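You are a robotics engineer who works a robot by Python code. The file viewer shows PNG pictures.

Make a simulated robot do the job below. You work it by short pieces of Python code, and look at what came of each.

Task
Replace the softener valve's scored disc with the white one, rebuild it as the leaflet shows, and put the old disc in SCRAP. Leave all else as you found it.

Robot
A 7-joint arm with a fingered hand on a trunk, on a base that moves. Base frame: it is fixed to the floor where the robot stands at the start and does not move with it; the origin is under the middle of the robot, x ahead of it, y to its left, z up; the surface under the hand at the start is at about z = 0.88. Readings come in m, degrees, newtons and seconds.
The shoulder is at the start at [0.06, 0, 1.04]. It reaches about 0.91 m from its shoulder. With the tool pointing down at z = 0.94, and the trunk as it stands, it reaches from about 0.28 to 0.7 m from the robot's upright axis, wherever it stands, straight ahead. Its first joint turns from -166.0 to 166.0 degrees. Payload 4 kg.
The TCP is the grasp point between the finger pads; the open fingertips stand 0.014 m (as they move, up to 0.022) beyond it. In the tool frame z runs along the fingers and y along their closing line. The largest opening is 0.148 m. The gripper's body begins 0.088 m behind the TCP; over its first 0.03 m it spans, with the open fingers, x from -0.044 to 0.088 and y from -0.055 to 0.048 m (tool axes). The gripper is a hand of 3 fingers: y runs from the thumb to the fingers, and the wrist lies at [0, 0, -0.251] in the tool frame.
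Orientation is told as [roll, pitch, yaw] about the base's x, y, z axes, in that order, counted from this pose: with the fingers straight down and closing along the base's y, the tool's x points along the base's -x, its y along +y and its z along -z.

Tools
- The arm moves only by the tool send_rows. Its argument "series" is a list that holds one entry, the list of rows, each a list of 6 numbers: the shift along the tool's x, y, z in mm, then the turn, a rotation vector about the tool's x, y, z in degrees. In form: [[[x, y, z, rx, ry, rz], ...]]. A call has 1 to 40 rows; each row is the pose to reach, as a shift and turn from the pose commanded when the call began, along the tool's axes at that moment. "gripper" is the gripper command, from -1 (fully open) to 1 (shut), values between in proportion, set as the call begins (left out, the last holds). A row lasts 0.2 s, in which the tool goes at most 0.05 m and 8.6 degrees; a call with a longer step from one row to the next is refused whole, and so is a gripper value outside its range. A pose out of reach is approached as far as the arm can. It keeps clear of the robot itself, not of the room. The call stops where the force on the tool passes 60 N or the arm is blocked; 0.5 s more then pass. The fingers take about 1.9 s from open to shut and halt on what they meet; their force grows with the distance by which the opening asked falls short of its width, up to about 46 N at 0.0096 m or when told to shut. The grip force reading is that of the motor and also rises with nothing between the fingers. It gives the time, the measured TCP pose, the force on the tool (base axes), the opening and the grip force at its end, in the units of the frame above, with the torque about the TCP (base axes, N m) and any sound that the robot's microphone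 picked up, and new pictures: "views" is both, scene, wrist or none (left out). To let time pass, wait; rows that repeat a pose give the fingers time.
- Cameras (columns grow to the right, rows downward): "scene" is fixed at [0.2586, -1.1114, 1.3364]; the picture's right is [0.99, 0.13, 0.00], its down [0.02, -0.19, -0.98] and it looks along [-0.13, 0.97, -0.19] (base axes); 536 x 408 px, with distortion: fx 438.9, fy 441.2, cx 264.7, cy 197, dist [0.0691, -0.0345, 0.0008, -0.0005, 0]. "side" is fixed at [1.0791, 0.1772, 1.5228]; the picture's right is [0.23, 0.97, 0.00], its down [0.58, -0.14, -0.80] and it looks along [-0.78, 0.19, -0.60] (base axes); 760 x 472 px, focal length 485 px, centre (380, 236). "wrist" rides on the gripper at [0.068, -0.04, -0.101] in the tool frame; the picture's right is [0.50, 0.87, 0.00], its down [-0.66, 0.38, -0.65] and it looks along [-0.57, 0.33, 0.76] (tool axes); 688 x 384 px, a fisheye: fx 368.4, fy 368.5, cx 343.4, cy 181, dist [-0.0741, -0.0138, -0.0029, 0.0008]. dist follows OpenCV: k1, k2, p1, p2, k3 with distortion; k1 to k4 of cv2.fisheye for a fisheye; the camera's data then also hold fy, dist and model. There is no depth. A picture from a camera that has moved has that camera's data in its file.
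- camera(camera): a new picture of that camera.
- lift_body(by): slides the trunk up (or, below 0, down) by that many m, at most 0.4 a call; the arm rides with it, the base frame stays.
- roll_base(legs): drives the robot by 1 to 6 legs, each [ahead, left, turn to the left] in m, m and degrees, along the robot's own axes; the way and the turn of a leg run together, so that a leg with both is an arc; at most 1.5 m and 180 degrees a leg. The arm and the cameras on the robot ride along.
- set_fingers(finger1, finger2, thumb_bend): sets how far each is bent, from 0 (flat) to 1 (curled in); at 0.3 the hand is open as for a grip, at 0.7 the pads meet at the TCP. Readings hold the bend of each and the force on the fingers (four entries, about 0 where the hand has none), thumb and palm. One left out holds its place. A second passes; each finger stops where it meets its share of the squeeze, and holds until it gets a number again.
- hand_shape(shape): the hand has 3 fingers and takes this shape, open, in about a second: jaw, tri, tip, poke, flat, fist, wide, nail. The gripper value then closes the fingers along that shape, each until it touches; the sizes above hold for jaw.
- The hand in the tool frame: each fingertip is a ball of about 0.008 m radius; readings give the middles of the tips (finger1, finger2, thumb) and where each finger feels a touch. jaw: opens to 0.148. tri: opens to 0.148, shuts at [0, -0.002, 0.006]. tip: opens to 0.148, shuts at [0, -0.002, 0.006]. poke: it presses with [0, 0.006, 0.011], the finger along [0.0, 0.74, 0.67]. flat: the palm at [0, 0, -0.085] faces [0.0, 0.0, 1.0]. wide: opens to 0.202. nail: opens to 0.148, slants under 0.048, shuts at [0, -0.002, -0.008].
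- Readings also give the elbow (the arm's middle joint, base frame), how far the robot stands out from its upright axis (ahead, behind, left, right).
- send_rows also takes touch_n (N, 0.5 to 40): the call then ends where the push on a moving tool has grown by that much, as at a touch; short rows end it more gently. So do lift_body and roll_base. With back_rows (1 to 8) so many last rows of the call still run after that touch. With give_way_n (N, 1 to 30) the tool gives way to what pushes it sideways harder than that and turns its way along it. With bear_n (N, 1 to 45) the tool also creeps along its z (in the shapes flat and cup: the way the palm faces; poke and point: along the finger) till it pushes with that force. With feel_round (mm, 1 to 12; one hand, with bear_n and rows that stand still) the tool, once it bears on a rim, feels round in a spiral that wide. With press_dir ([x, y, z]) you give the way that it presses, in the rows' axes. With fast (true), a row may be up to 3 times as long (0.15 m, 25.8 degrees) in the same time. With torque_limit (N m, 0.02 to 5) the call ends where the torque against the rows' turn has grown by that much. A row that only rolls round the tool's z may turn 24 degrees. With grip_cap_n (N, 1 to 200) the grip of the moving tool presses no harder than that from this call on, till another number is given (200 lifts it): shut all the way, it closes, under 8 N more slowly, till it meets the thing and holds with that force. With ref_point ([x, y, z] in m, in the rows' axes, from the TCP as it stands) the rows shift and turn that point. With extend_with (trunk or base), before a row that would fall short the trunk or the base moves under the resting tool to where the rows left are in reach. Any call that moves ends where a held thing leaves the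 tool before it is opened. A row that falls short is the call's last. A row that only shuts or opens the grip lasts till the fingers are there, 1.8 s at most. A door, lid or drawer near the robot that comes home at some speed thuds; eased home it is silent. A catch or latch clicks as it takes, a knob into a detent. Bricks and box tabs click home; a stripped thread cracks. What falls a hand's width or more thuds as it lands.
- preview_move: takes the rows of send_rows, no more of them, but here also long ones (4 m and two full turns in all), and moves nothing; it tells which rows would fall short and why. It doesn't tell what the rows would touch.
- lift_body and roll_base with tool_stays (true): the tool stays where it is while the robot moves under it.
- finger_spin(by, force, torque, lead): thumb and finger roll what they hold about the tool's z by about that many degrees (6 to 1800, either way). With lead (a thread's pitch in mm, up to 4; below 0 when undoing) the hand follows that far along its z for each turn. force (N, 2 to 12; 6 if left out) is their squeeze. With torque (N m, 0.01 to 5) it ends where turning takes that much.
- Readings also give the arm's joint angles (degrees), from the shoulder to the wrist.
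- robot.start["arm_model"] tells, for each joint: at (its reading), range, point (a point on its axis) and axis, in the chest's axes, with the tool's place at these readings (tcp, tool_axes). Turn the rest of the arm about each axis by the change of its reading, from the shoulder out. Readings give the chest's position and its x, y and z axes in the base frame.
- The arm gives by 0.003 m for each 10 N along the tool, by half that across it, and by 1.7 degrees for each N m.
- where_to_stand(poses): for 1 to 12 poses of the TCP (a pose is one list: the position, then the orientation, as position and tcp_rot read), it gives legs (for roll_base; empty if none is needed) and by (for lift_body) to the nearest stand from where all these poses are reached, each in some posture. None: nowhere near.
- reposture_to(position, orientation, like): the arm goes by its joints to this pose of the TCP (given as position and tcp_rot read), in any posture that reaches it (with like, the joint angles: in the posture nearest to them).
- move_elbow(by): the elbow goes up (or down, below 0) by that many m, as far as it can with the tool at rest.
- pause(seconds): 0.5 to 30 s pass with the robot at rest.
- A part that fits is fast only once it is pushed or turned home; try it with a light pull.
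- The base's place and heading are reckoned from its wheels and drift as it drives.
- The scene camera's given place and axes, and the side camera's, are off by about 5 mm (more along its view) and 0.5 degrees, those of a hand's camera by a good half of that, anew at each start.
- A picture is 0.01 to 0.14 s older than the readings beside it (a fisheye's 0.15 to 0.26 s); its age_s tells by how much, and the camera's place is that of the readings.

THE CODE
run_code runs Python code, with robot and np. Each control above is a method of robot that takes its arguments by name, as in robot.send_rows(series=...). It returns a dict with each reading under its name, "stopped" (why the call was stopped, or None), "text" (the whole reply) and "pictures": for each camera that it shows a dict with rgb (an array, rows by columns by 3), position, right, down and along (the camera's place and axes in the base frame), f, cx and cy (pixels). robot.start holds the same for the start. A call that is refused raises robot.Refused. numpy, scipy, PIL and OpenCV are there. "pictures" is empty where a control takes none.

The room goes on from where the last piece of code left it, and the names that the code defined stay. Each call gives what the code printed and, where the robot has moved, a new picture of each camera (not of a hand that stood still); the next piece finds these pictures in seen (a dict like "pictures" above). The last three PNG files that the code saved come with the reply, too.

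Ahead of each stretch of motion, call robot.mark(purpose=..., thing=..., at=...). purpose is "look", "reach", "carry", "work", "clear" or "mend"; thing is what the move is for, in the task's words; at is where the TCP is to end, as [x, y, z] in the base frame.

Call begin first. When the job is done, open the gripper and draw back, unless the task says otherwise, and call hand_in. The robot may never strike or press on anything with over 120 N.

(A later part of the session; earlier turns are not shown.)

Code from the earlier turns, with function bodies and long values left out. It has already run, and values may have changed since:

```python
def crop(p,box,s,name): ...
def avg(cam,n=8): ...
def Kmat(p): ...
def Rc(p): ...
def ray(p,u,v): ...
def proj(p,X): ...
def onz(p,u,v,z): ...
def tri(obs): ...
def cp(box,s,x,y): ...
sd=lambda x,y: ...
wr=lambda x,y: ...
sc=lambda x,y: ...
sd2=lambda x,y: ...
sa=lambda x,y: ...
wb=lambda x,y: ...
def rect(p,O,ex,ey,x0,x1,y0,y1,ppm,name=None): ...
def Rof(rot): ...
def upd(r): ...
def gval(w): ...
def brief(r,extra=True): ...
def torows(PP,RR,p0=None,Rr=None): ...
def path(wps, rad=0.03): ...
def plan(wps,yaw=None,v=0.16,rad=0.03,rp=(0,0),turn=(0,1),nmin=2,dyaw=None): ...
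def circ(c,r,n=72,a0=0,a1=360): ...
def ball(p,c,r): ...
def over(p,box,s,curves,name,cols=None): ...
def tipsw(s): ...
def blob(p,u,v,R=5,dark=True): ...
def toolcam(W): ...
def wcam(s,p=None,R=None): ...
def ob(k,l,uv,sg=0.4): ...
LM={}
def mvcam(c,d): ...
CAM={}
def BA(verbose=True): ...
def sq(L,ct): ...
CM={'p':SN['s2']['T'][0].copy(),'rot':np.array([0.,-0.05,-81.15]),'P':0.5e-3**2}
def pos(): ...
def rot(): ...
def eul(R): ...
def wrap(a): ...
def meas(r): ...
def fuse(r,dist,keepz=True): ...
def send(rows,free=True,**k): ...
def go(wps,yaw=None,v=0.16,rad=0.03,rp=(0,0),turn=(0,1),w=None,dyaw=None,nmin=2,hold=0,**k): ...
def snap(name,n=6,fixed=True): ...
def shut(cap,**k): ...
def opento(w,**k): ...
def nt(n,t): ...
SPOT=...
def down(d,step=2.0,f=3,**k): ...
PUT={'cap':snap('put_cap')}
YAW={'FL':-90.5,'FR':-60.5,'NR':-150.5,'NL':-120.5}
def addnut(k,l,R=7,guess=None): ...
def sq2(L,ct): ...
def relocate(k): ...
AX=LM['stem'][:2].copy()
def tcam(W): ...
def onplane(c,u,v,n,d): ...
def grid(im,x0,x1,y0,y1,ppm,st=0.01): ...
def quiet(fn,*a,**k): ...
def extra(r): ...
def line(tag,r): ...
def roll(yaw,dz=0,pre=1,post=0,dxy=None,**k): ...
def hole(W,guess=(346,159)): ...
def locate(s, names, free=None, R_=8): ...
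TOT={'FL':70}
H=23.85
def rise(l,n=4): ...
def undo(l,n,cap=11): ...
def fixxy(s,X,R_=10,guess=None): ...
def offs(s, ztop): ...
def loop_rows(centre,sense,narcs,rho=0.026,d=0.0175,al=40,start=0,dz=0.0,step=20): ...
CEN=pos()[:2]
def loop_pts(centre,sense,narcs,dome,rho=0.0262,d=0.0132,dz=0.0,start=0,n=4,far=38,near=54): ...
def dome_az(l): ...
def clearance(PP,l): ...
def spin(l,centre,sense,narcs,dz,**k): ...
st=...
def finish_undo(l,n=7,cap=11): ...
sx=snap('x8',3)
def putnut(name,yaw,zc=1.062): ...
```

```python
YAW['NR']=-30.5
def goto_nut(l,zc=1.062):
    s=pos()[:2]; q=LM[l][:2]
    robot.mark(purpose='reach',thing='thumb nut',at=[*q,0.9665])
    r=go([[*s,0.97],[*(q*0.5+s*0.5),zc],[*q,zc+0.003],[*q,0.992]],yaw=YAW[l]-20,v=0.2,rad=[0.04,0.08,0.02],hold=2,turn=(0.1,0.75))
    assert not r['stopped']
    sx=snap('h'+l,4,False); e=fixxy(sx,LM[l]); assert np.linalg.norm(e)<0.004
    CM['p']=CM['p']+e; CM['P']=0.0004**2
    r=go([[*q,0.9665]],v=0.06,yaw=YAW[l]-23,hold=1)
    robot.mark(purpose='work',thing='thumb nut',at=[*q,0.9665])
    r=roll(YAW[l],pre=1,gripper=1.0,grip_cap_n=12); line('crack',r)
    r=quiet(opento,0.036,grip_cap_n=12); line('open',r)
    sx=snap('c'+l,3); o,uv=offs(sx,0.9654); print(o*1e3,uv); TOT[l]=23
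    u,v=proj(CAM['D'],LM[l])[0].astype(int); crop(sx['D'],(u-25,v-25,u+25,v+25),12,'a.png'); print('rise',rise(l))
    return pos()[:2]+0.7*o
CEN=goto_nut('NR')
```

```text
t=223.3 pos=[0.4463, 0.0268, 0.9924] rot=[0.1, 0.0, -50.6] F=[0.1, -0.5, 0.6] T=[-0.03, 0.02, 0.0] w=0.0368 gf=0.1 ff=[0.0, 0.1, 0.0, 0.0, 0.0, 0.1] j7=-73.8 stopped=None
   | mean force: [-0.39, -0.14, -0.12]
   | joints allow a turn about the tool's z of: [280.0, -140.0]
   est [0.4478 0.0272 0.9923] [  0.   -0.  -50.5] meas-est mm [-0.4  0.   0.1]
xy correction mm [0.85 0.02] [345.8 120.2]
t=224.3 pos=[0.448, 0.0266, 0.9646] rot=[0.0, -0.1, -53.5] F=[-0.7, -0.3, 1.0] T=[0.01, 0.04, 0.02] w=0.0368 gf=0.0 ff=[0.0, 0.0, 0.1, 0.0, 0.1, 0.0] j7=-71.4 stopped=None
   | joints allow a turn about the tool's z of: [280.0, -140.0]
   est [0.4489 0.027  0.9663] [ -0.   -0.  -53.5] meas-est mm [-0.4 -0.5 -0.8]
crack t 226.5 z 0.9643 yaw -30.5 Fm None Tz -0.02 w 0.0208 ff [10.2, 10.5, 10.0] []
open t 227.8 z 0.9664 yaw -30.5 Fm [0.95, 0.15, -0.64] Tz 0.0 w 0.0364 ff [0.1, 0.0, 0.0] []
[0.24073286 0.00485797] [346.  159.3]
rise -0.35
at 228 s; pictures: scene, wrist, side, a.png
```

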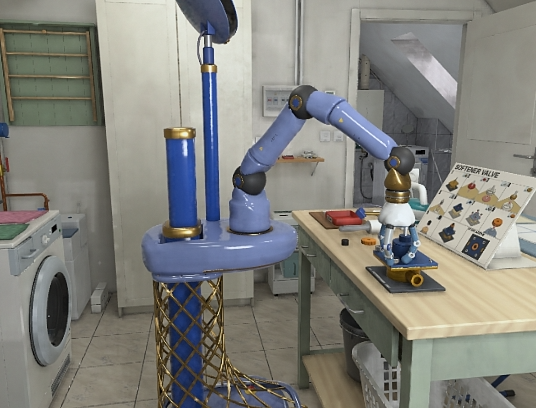

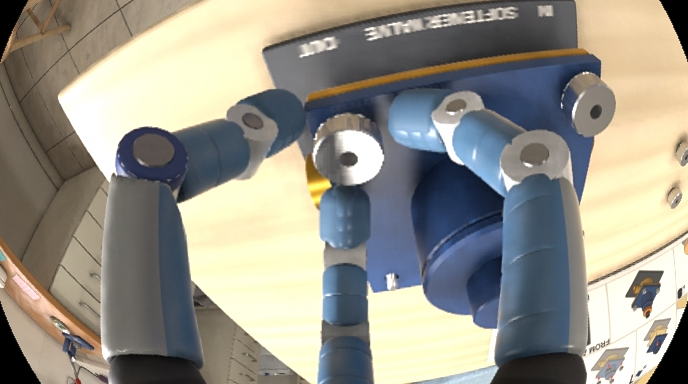

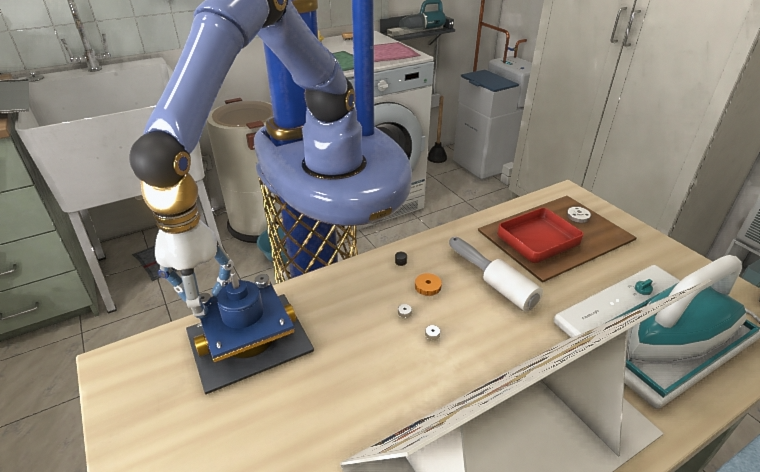

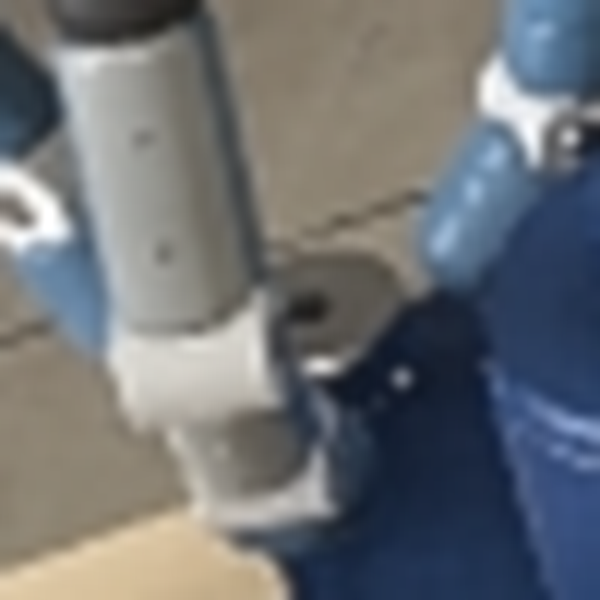

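```python
def spin(l,centre,sense,narcs,dz,home=True,**k):
    PP=loop_pts(centre,sense,narcs,dome_az(l),dz=dz,**k)
    if not home: PP=PP[:-2]
    elif len(PP)<40: PP+=[PP[-1]]
    cl=clearance(PP,l); assert cl>-0.3 and len(PP)<=40,(cl,len(PP))
    r=quiet(send,torows(PP,[Rof(rot())]*len(PP)),free=False); line('spin cl=%s n=%d'%(cl,len(PP)),r); return r
r=spin('NR',CEN,+1,5,0.0009,home=False,start=1,far=36); TOT['NR']=360; h=rise('NR'); print(h)
D,_=avg('side',2); u,v=proj(CAM['D'],LM['NR'])[0].astype(int); crop(D,(u-25,v-25,u+25,v+25),12,'a.png')
if 0.4<h<1.35:
    r=spin('NR',CEN,+1,6,0.0011,home=False,start=0,far=36); TOT['NR']=720; h=rise('NR'); print(h)
    D,_=avg('side',2); crop(D,(u-25,v-25,u+25,v+25),12,'b.png')
```

```text
spin cl=2.3 n=33 t 234.9 z 0.9677 yaw -30.6 Fm None Tz 0.01 w 0.0356 ff [1.9, 0.1, 0.1] []
0.79
spin cl=2.3 n=40 t 243.4 z 0.969 yaw -30.5 Fm None Tz 0.05 w 0.0354 ff [1.6, 0.0, 0.1] []
1.8
at 243 s; pictures: scene, wrist, side, a.png, b.png
```

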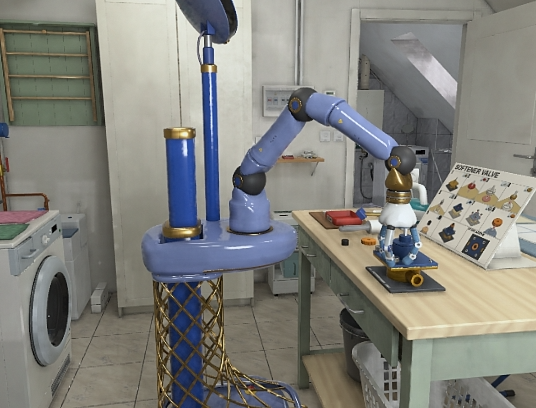

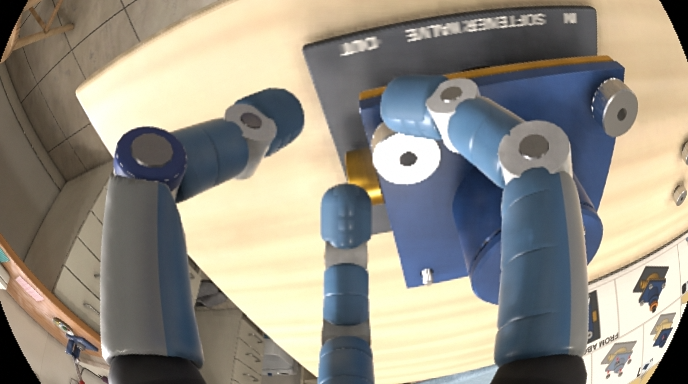

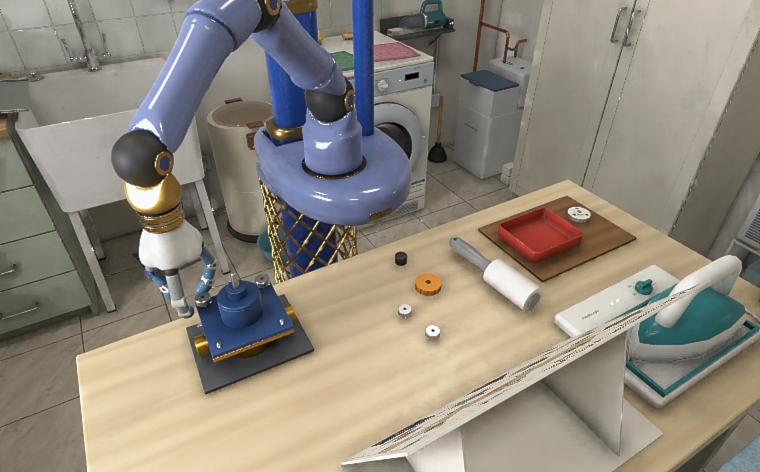

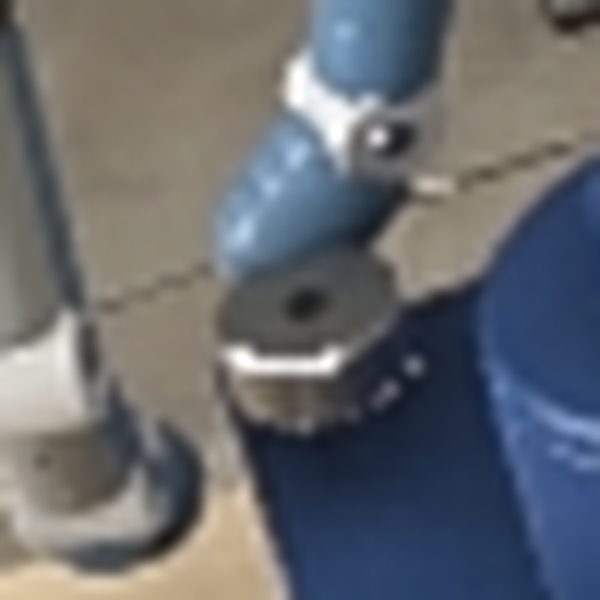

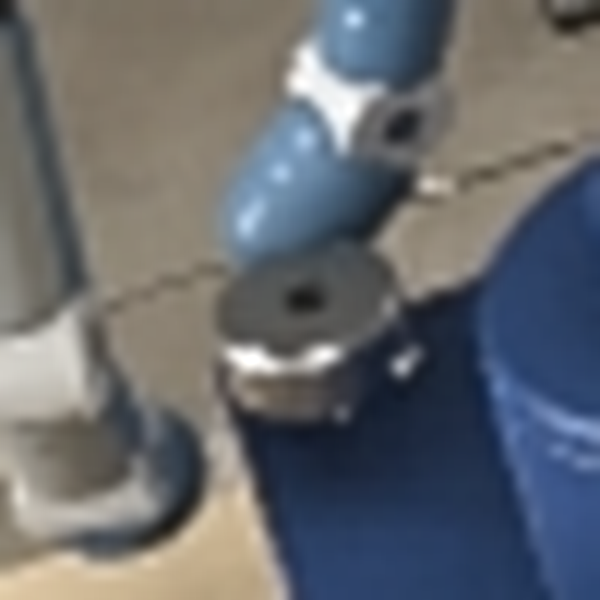

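```python
r=spin('NR',CEN,+1,5,0.0007,home=True,start=0,far=36); TOT['NR']=2.65*360
def finish_undo(l,n=7,cap=11,see=True):
    y0=YAW[l]
    for i in range(n):
        r=roll(y0-H,dz=-0.0019 if i else 0,pre=1 if i else 0,gripper=gval(0.032))
        if not see: print('   rise',rise(l))
        if r['stopped'] or max(r['finger forces'])>0.8: line('back',r)
        r=roll(y0+H,dz=0.002,post=2,gripper=1.0,grip_cap_n=cap); TOT[l]+=2*H; h=rise(l) if see else 0; line('turn %d %s'%(TOT[l],h),r)
        if r['stopped'] or r['mean force'][2]>-1.3 or h>4.0: return True
    return False
print(finish_undo('NR',5,see=False))
sx=snap('y8',3); crop(sx['W'],(230,30,460,260),4,'b.png'); print(pos())
```

```text
spin cl=2.3 n=36 t 251.2 z 0.9699 yaw -30.5 Fm None Tz 0.0 w 0.0358 ff [0.0, 0.1, 0.1] []
   rise 2.73
turn 1001 0 t 254.5 z 0.9681 yaw -6.6 Fm [-0.18, 0.59, -4.41] Tz -0.03 w 0.02 ff [9.7, 9.8, 8.4] []
   rise 2.85
turn 1049 0 t 258.7 z 0.9679 yaw -6.7 Fm [1.91, 0.56, -4.9] Tz -0.01 w 0.0199 ff [9.4, 10.1, 9.5] []
   rise 2.94
turn 1097 0 t 263.4 z 0.9694 yaw -6.5 Fm [0.16, -0.02, -0.21] Tz 0.01 w 0.0202 ff [10.2, 9.5, 10.7] []
True
[0.44905759 0.0270366  0.97109718]
at 263 s; pictures: scene, wrist, side, b.png
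```

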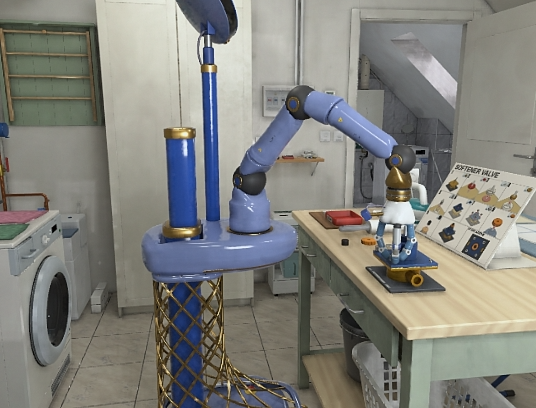

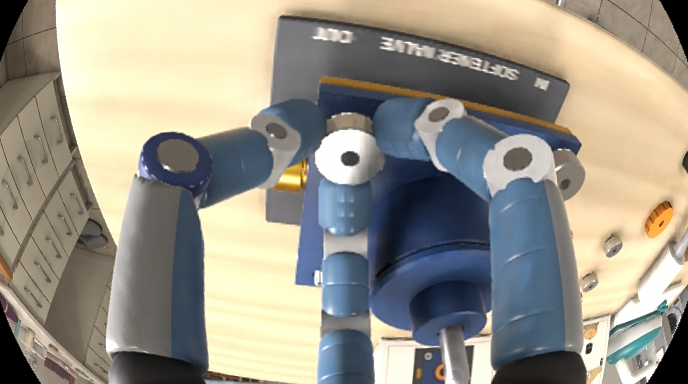

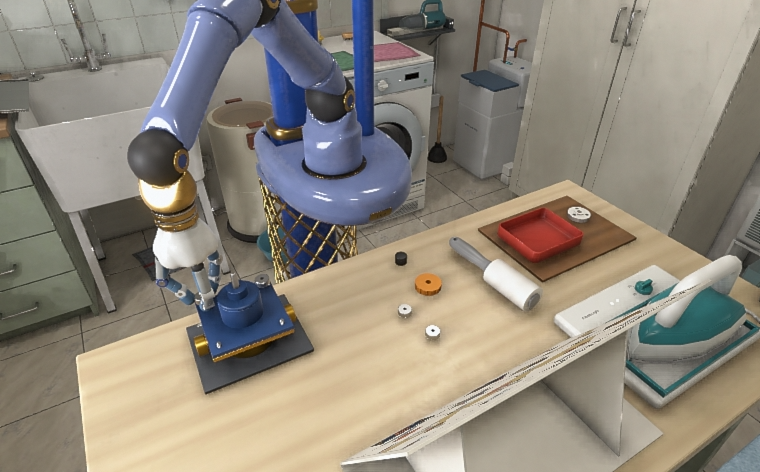

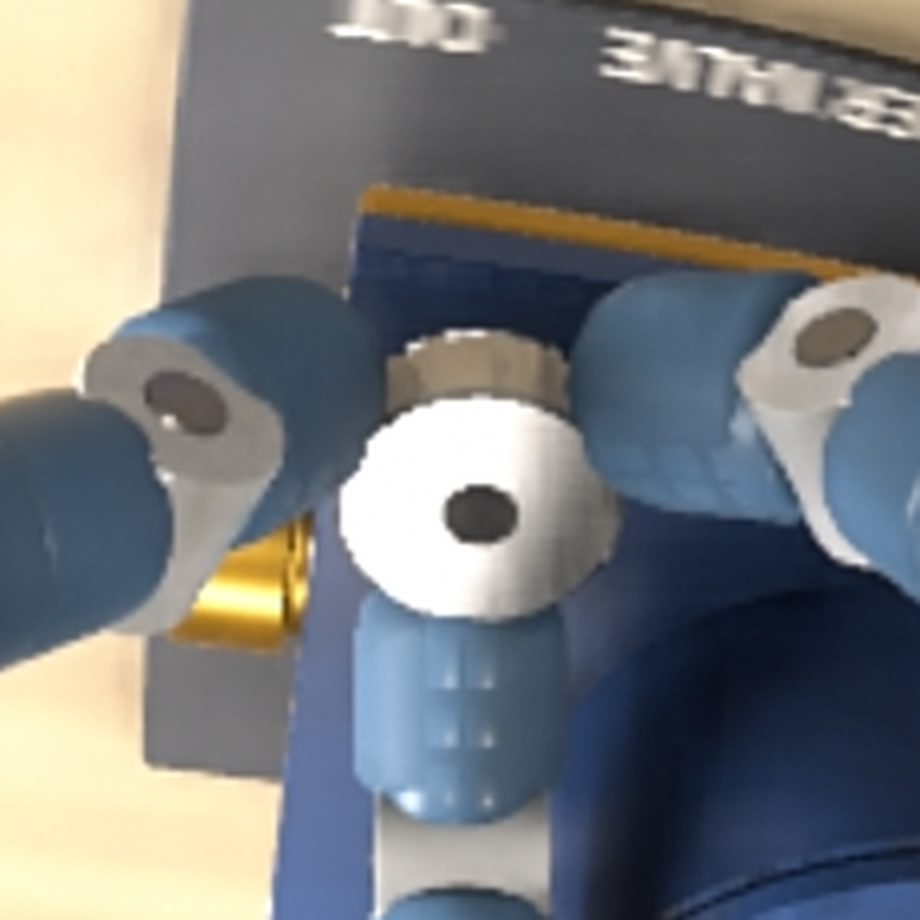

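```python
putnut('n3',-35)
YAW['NL']=-0.5
CEN=goto_nut('NL',zc=1.02)
```

```text
t=267.4 pos=[0.4222, 0.3338, 0.9039] rot=[-0.2, 0.1, -35.2] F=[-0.3, 0.1, -0.7] T=[0.0, 0.01, -0.02] w=0.0208 gf=11.1 ff=[8.8, 9.7, 0.0, 0.0, 10.8, 0.0] j7=-44.6 stopped=None
   | touch: [[0.0112, 0.006, 0.0052], [-0.0114, 0.0063, 0.0058], [-0.0008, -0.0117, 0.0059]]
   | joints allow a turn about the tool's z of: [280.0, -170.0]
   est [0.4227 0.3338 0.904 ] [ -0.1   0.  -35.1] meas-est mm [-0.1  0.2  0. ]
t=269.2 pos=[0.4224, 0.3331, 0.8954] rot=[-0.2, 0.1, -35.2] F=[0.0, 0.1, 1.9] T=[-0.04, -0.05, 0.02] w=0.021 gf=11.4 ff=[9.0, 10.4, 0.1, 0.1, 11.5, 0.1] j7=-44.5 stopped=stopped in row 6: the force on the tool changed by as much as was asked; the commanded pose now lies on the row's line, as far along as the tool got
   | touch: [[0.0106, 0.0055, 0.005], [-0.0107, 0.0046, 0.0059], [-0.0006, -0.0125, 0.005]]
   | joints allow a turn about the tool's z of: [280.0, -170.0]
   | stopped in row 6: the force on the tool changed by as much as was asked; the commanded pose now lies on the row's line, as far along as the tool got
   est [0.4227 0.3338 0.8963] [ -0.1   0.  -35.1] meas-est mm [ 0.  -0.8  0. ]
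t=270.5 pos=[0.4224, 0.333, 0.8951] rot=[-0.2, 0.1, -35.2] F=[0.5, -0.5, 0.2] T=[-0.01, 0.01, 0.0] w=0.0354 gf=0.1 ff=[0.0, 0.0, 0.1, 0.1, 0.1, 0.0] j7=-44.5 stopped=None
   | mean force: [0.13, 0.04, 0.56]
   | joints allow a turn about the tool's z of: [280.0, -170.0]
   est [0.4227 0.3338 0.8963] [ -0.1   0.  -35.1] meas-est mm [ 0.  -0.9 -0.3]
t=273.2 pos=[0.4243, 0.1235, 0.9922] rot=[-0.1, -0.2, -20.4] F=[0.1, -0.2, -0.3] T=[0.03, 0.0, 0.01] w=0.0359 gf=0.1 ff=[0.0, 0.0, 0.0, 0.1, 0.1, 0.1] j7=-91.4 stopped=None
   | mean force: [-0.38, 0.0, -0.61]
   | joints allow a turn about the tool's z of: [320.0, -130.0]
   est [0.4241 0.1233 0.9923] [ -0.   -0.1 -20.5] meas-est mm [ 0.  -0.6  0.2]
xy correction mm [ 0.69 -0.11] [348.9 118.5]
t=274.3 pos=[0.4231, 0.1245, 0.9655] rot=[0.1, -0.1, -23.4] F=[0.4, 0.0, -0.7] T=[-0.01, -0.04, 0.0] w=0.0359 gf=0.0 ff=[0.0, 0.0, 0.0, 0.1, 0.0, 0.1] j7=-88.2 stopped=None
   | joints allow a turn about the tool's z of: [310.0, -130.0]
   est [0.4239 0.1244 0.9665] [  0.   -0.  -23.5] meas-est mm [-0.6  0.   0. ]
crack t 276.0 z 0.965 yaw -0.5 Fm None Tz -0.04 w 0.0201 ff [7.5, 8.9, 9.9] []
open t 277.3 z 0.9652 yaw -0.8 Fm [0.1, -0.21, 0.56] Tz 0.0 w 0.0349 ff [0.0, 0.0, 0.0] []
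[-0.04750243 -0.25640275] [345.4 158. ]
rise 0.06
at 277 s; pictures: scene, wrist, side, b.png, a.png
```

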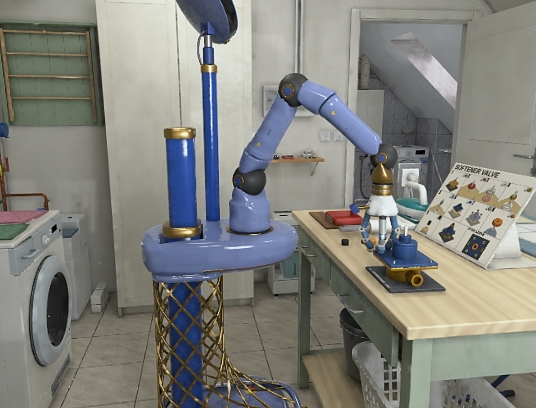

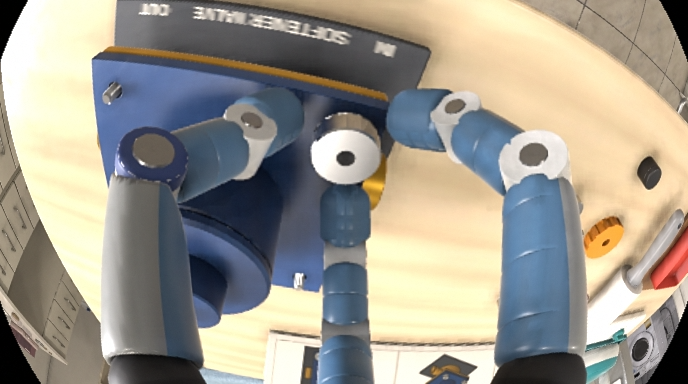

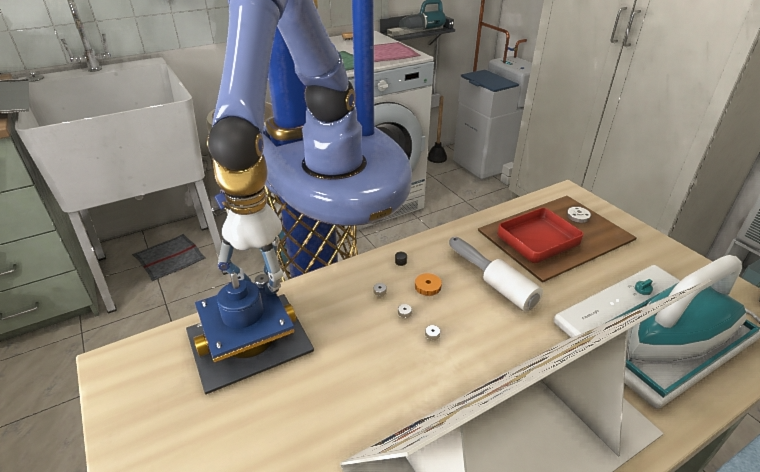

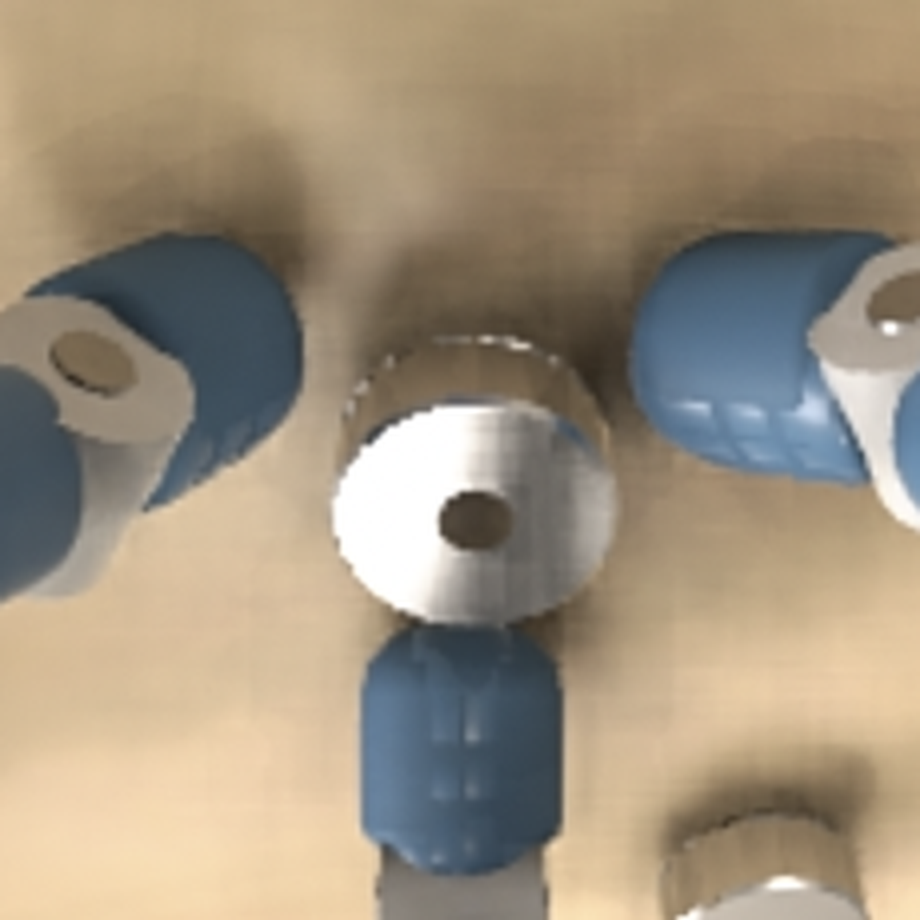

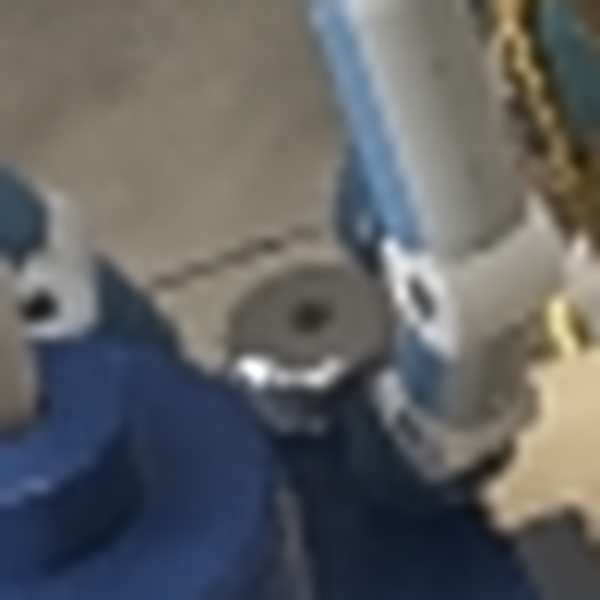

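```python
l='NL'
r=spin(l,CEN,+1,5,0.0009,home=False,start=0,far=36); TOT[l]=330; h=rise(l); print(h)
assert 0.3<h<1.35
r=spin(l,CEN,+1,6,0.0011,home=False,start=2,far=36); TOT[l]=700; h2=rise(l); print(h2)
rate=max((h2-h)/6,0.15); n=int(min(5,(2.75-h2)/rate)); print(n)
if n>=1: r=spin(l,CEN,+1,n,0.00014*n,home=True,start=2,far=36)
else: r=go([[*CEN,pos()[2]]],v=0.04)
TOT[l]=(h2+n*rate)*360; print(rise(l))
print(finish_undo(l,6))
sx=snap('z8',3); crop(sx['W'],(230,30,460,260),4,'b.png'); print(pos())
```

```text
spin cl=2.1 n=34 t 284.6 z 0.9674 yaw -0.6 Fm None Tz 0.07 w 0.037 ff [0.1, 0.0, 6.9] []
0.87
spin cl=2.1 n=40 t 293.1 z 0.9679 yaw -0.6 Fm None Tz 0.12 w 0.037 ff [0.1, 0.0, 7.6] []
2.07
3
spin cl=2.1 n=23 t 298.2 z 0.9688 yaw -0.8 Fm None Tz -0.01 w 0.0354 ff [0.0, 0.0, 0.0] []
3.16
turn 1008 5.71 t 300.7 z 0.9699 yaw 23.5 Fm [0.31, -0.19, 0.02] Tz -0.03 w 0.0215 ff [8.9, 8.4, 8.2] []
True
[0.42382508 0.12421266 0.97086726]
at 301 s; pictures: scene, wrist, side, b.png
```

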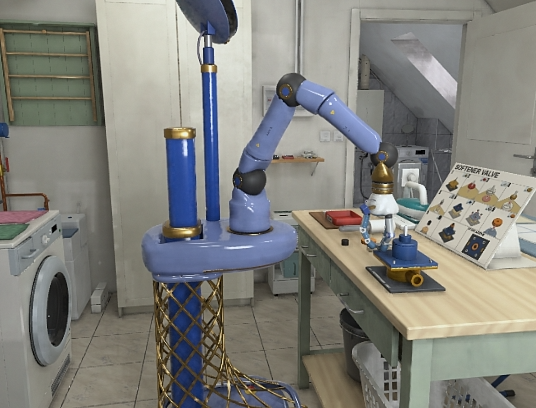

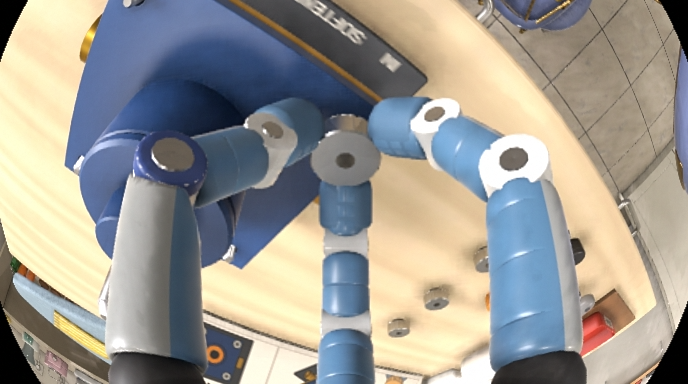

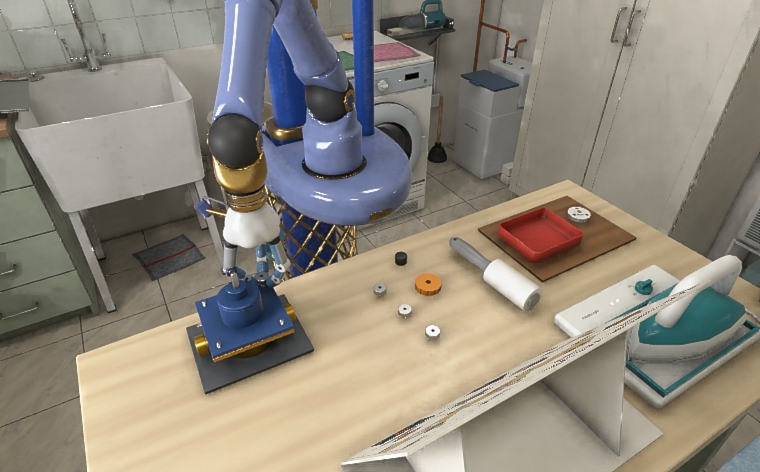

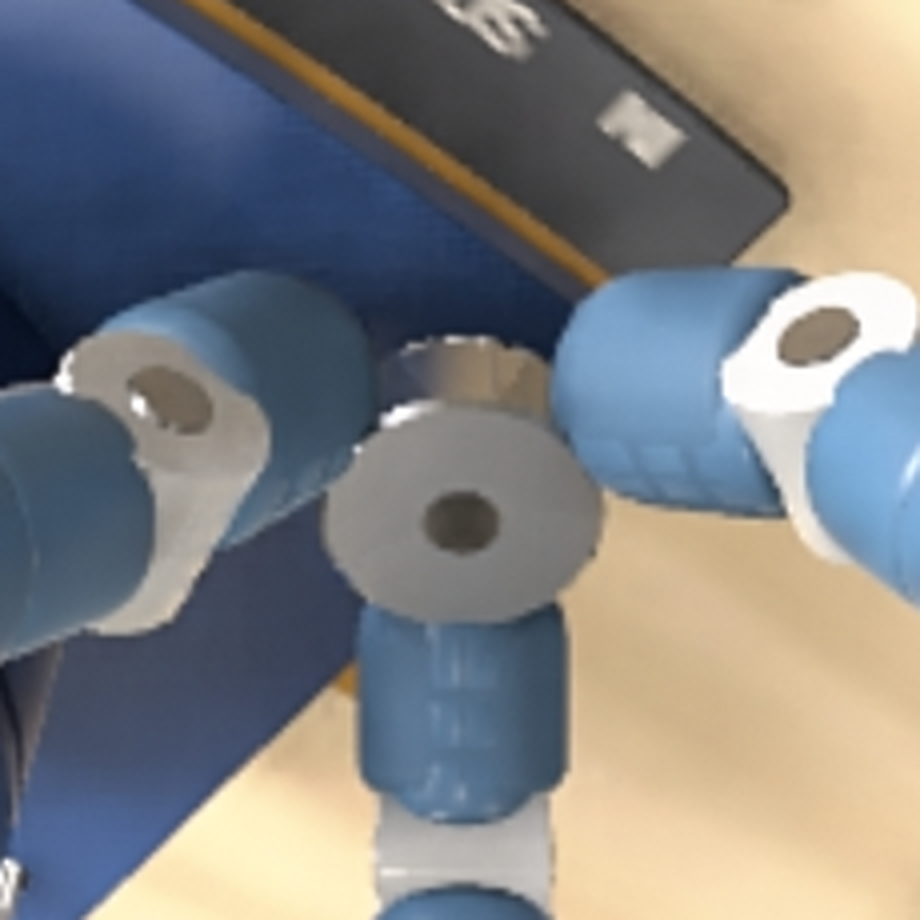

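```python
putnut('n4',-45,zc=1.005)
s=pos()[:2]
robot.mark(purpose='reach',thing='blue cover',at=[*AX,0.982])
r=go([[*s,0.97],[*(AX*0.45+s*0.55),1.06],[*AX,1.07],[*AX,1.02]],yaw=-81,v=0.2,rad=[0.04,0.08,0.02],hold=2,turn=(0.1,0.75),w=0.042)
sx=snap('k0',4); c=wcam(sx)
over(c,(200,0,490,260),4.5,[[LM['stem']],circ([*AX,0.993],0.032),circ([*AX,1.008],0.015)],'a.png');
```

```text
t=304.2 pos=[0.3536, 0.3148, 0.9034] rot=[0.0, -0.2, -45.1] F=[-0.4, -0.1, -0.7] T=[0.0, -0.01, -0.02] w=0.0204 gf=7.8 ff=[7.3, 6.6, 0.0, 0.1, 6.8, 0.0] j7=-37.5 stopped=None
   | touch: [[0.0113, 0.0049, 0.0058], [-0.0105, 0.0062, 0.0059], [0.0008, -0.0138, 0.0055]]
   | joints allow a turn about the tool's z of: [280.0, -190.0]
   est [0.3549 0.3141 0.9041] [ -0.   -0.1 -45. ] meas-est mm [-0.6  0.4  0.1]
t=306.0 pos=[0.355, 0.3124, 0.8959] rot=[0.0, -0.2, -45.1] F=[0.0, -1.3, 1.6] T=[-0.05, -0.03, -0.04] w=0.0214 gf=9.0 ff=[8.5, 7.9, 0.1, 0.0, 8.8, 0.0] j7=-37.2 stopped=stopped in row 7: the force on the tool changed by as much as was asked; the commanded pose now lies on the row's line, as far along as the tool got
   | touch: [[0.0109, 0.0043, 0.0059], [-0.0102, 0.0056, 0.0057], [0.0007, -0.0131, 0.005]]
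   | joints allow a turn about the tool's z of: [280.0, -190.0]
   | stopped in row 7: the force on the tool changed by as much as was asked; the commanded pose now lies on the row's line, as far along as the tool got
   est [0.3549 0.3141 0.8965] [ -0.   -0.1 -45. ] meas-est mm [ 0.8 -1.2  0. ]
t=307.3 pos=[0.355, 0.3125, 0.8956] rot=[0.0, -0.2, -45.1] F=[-0.6, -1.0, 0.2] T=[0.02, 0.02, -0.02] w=0.0358 gf=0.2 ff=[0.1, 0.0, 0.1, 0.0, 0.0, 0.0] j7=-37.2 stopped=None
   | mean force: [-0.12, -0.34, 0.78]
   | joints allow a turn about the tool's z of: [280.0, -190.0]
   est [0.3549 0.3141 0.8965] [ -0.   -0.1 -45. ] meas-est mm [ 0.8 -1.1 -0.3]
t=310.6 pos=[0.4849, 0.0871, 1.0202] rot=[0.0, 0.2, -81.0] F=[-0.6, -0.5, -0.2] T=[-0.03, -0.01, 0.0] w=0.0413 gf=0.0 ff=[0.0, 0.0, 0.1, 0.1, 0.0, 0.0] j7=-35.3 stopped=None
   | mean force: [0.18, -0.39, 0.21]
   | joints allow a turn about the tool's z of: [240.0, -170.0]
   est [0.4854 0.0877 1.0205] [ -0.    0.1 -81. ] meas-est mm [ 0.1 -0.3  0.2]
at 311 s; pictures: scene, wrist, side, b.png, a.png
```

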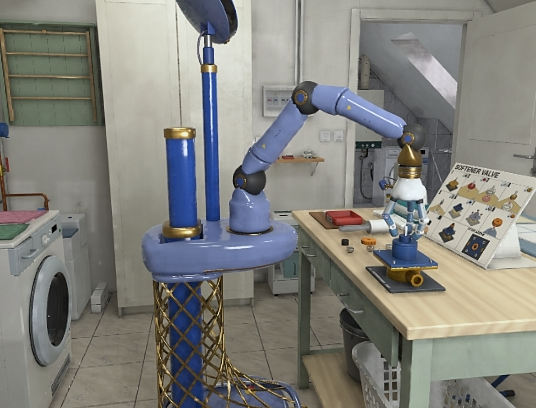

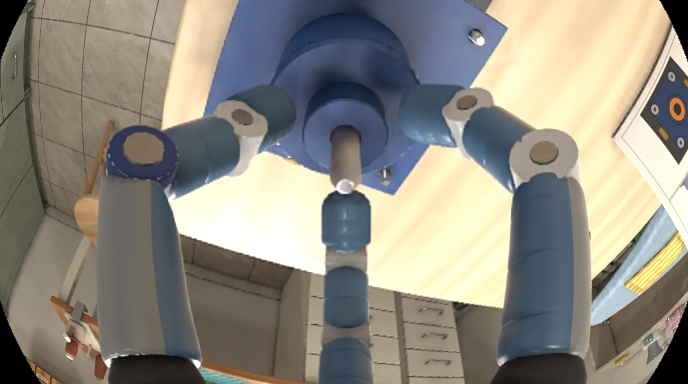

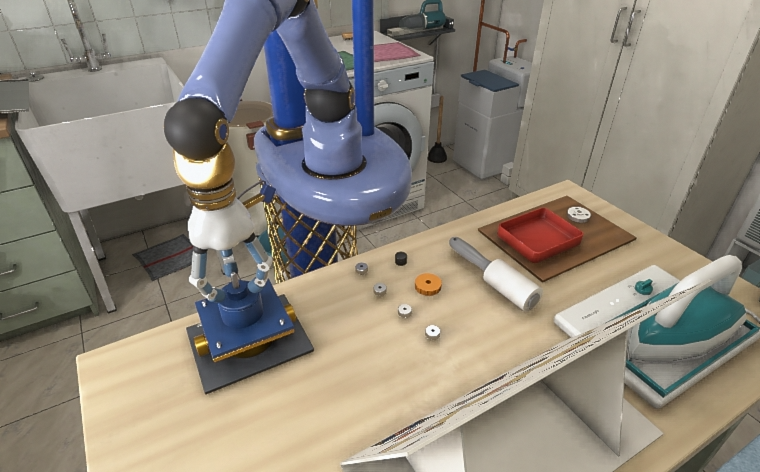

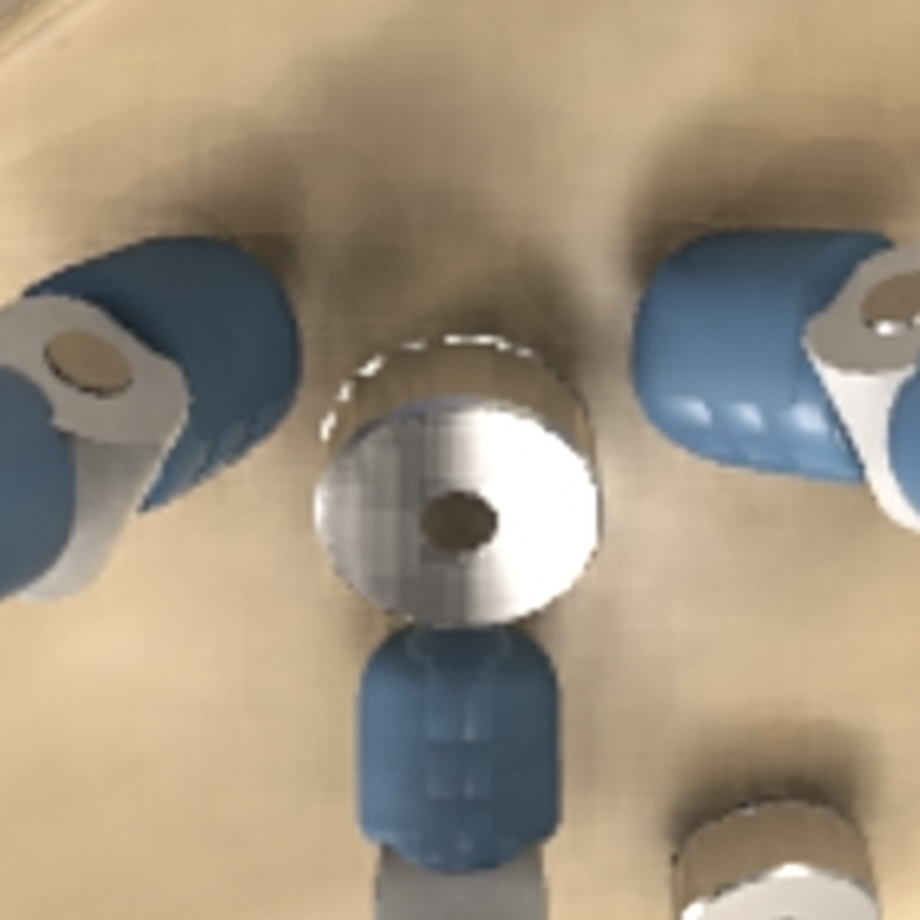

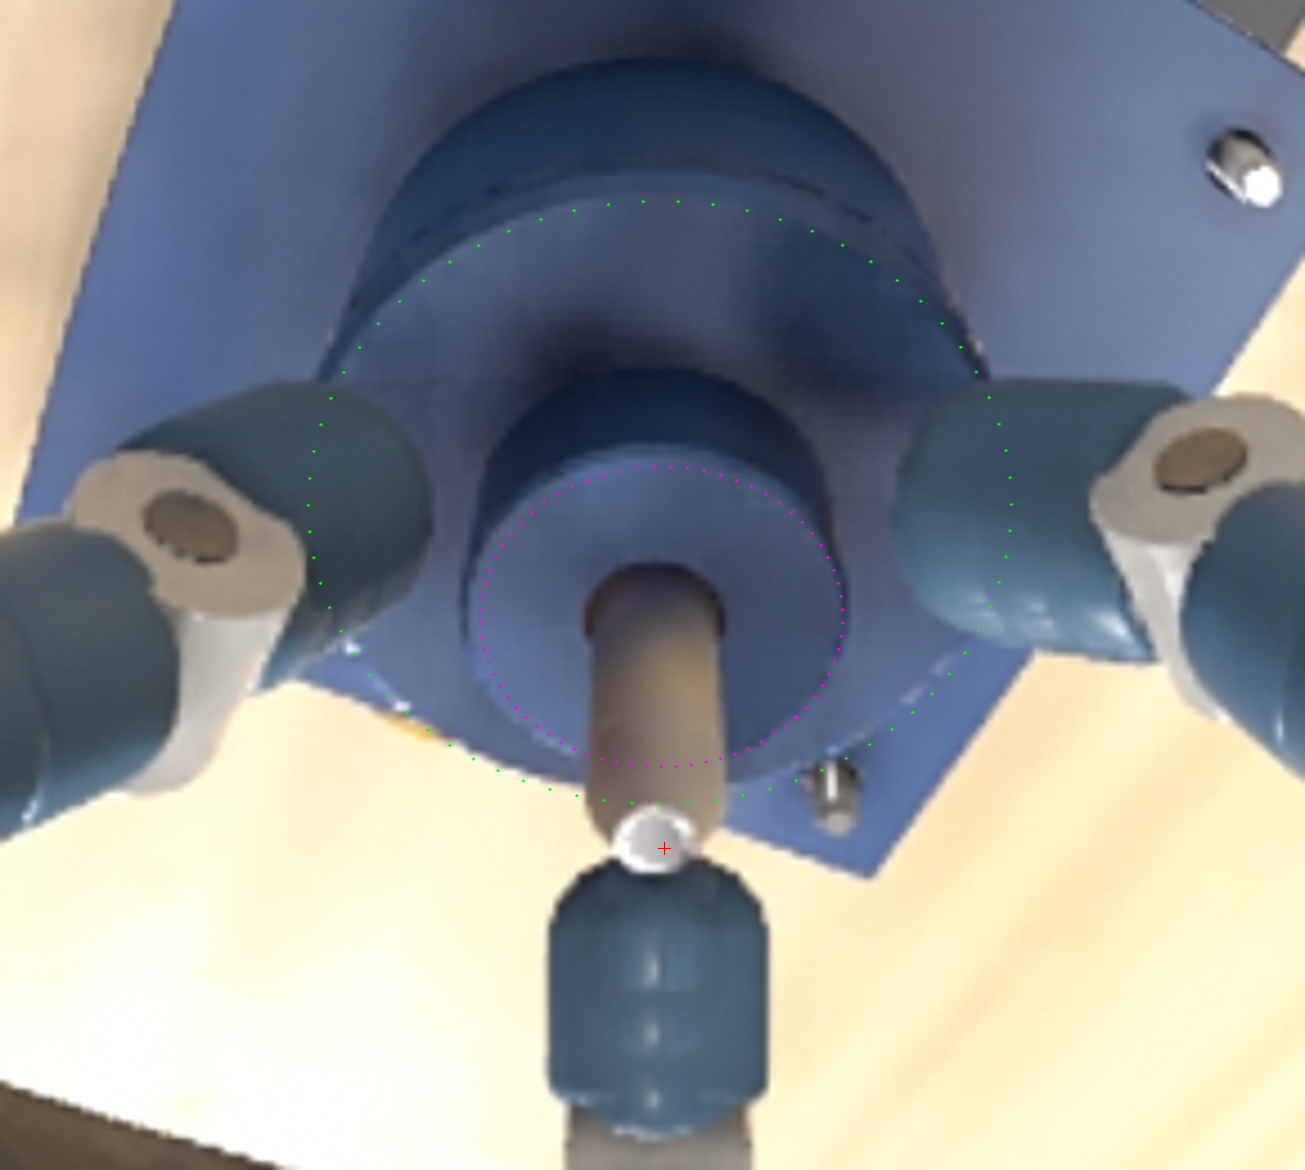

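```python
def fixpt(s,X,uv):
    c=wcam(s); e=np.array(X)-onz(c,*uv,X[2]); print('xy correction mm',(e[:2]*1e3).round(2)); return e
CM['p']=CM['p']+fixpt(sx,LM['stem'],cp((200,0),4.5,655,840)); CM['P']=0.0004**2
rows=plan([[*AX,0.982]],v=0.06,yaw=-81)
r=send([[0,0,0.5,0,0,0],[0,0,1,0,0,0]]+[[x[0],x[1],max(x[2],1.5),*x[3:]] for x in rows],gripper=gval(0.084))
k1=snap('k1',3)
r=shut(25)
k2=snap('k2',3)
robot.mark(purpose='work',thing='blue cover',at=[*AX,1.086])
r=send([[0,0,-z,0,0,0] for z in (1.5,3,5,8,11,15,20)],touch_n=12)
k3=snap('k3',3)
crop(k2['W'],(150,0,540,290),3,'a.png');crop(k3['W'],(150,0,540,290),3,'b.png');crop(k3['S'],(360,180,460,300),9,'c.png')
```

```text
xy correction mm [ 0.99 -0.21]
t=313.2 pos=[0.4849, 0.0889, 0.9809] rot=[0.0, 0.2, -81.0] F=[-0.8, 0.3, -0.4] T=[0.02, -0.02, 0.06] w=0.0838 gf=0.1 ff=[0.0, 0.1, 0.0, 0.0, 0.0, 0.1] j7=-35.3 stopped=None
   | joints allow a turn about the tool's z of: [240.0, -170.0]
   est [0.4852 0.0886 0.9819] [ -0.    0.1 -81. ] meas-est mm [-0.2  0.8 -0.3]
t=315.3 pos=[0.4843, 0.0902, 0.9822] rot=[0.0, 0.2, -81.0] F=[-0.8, 0.5, -0.4] T=[0.01, 0.0, 0.01] w=0.0593 gf=25.1 ff=[20.9, 22.0, 0.1, 0.0, 21.8, 0.1] j7=-35.3 stopped=None
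   | mean force: [-0.01, -0.12, 0.05]
   | touch: [[0.0279, 0.0174, 0.0052], [-0.0278, 0.017, 0.0058], [-0.0001, -0.031, 0.0058]]
   | joints allow a turn about the tool's z of: [240.0, -170.0]
   est [0.4852 0.0886 0.9819] [ -0.    0.1 -81. ] meas-est mm [-0.4  1.6  0.7]
t=317.2 pos=[0.4845, 0.0888, 1.003] rot=[0.0, 0.2, -81.0] F=[0.1, -0.2, -2.7] T=[0.01, -0.02, -0.01] w=0.0595 gf=25.2 ff=[21.5, 23.0, 0.0, 0.0, 21.5, 0.0] j7=-35.3 stopped=None
   | touch: [[0.027, 0.0185, 0.0055], [-0.0281, 0.0167, 0.0064], [-0.0002, -0.0309, 0.0045]]
   | joints allow a turn about the tool's z of: [240.0, -170.0]
   est [0.4851 0.0887 1.0023] [ -0.    0.1 -81. ] meas-est mm [-0.1  0.3  1.3]
at 317 s; pictures: scene, wrist, side, a.png, b.png, c.png
```

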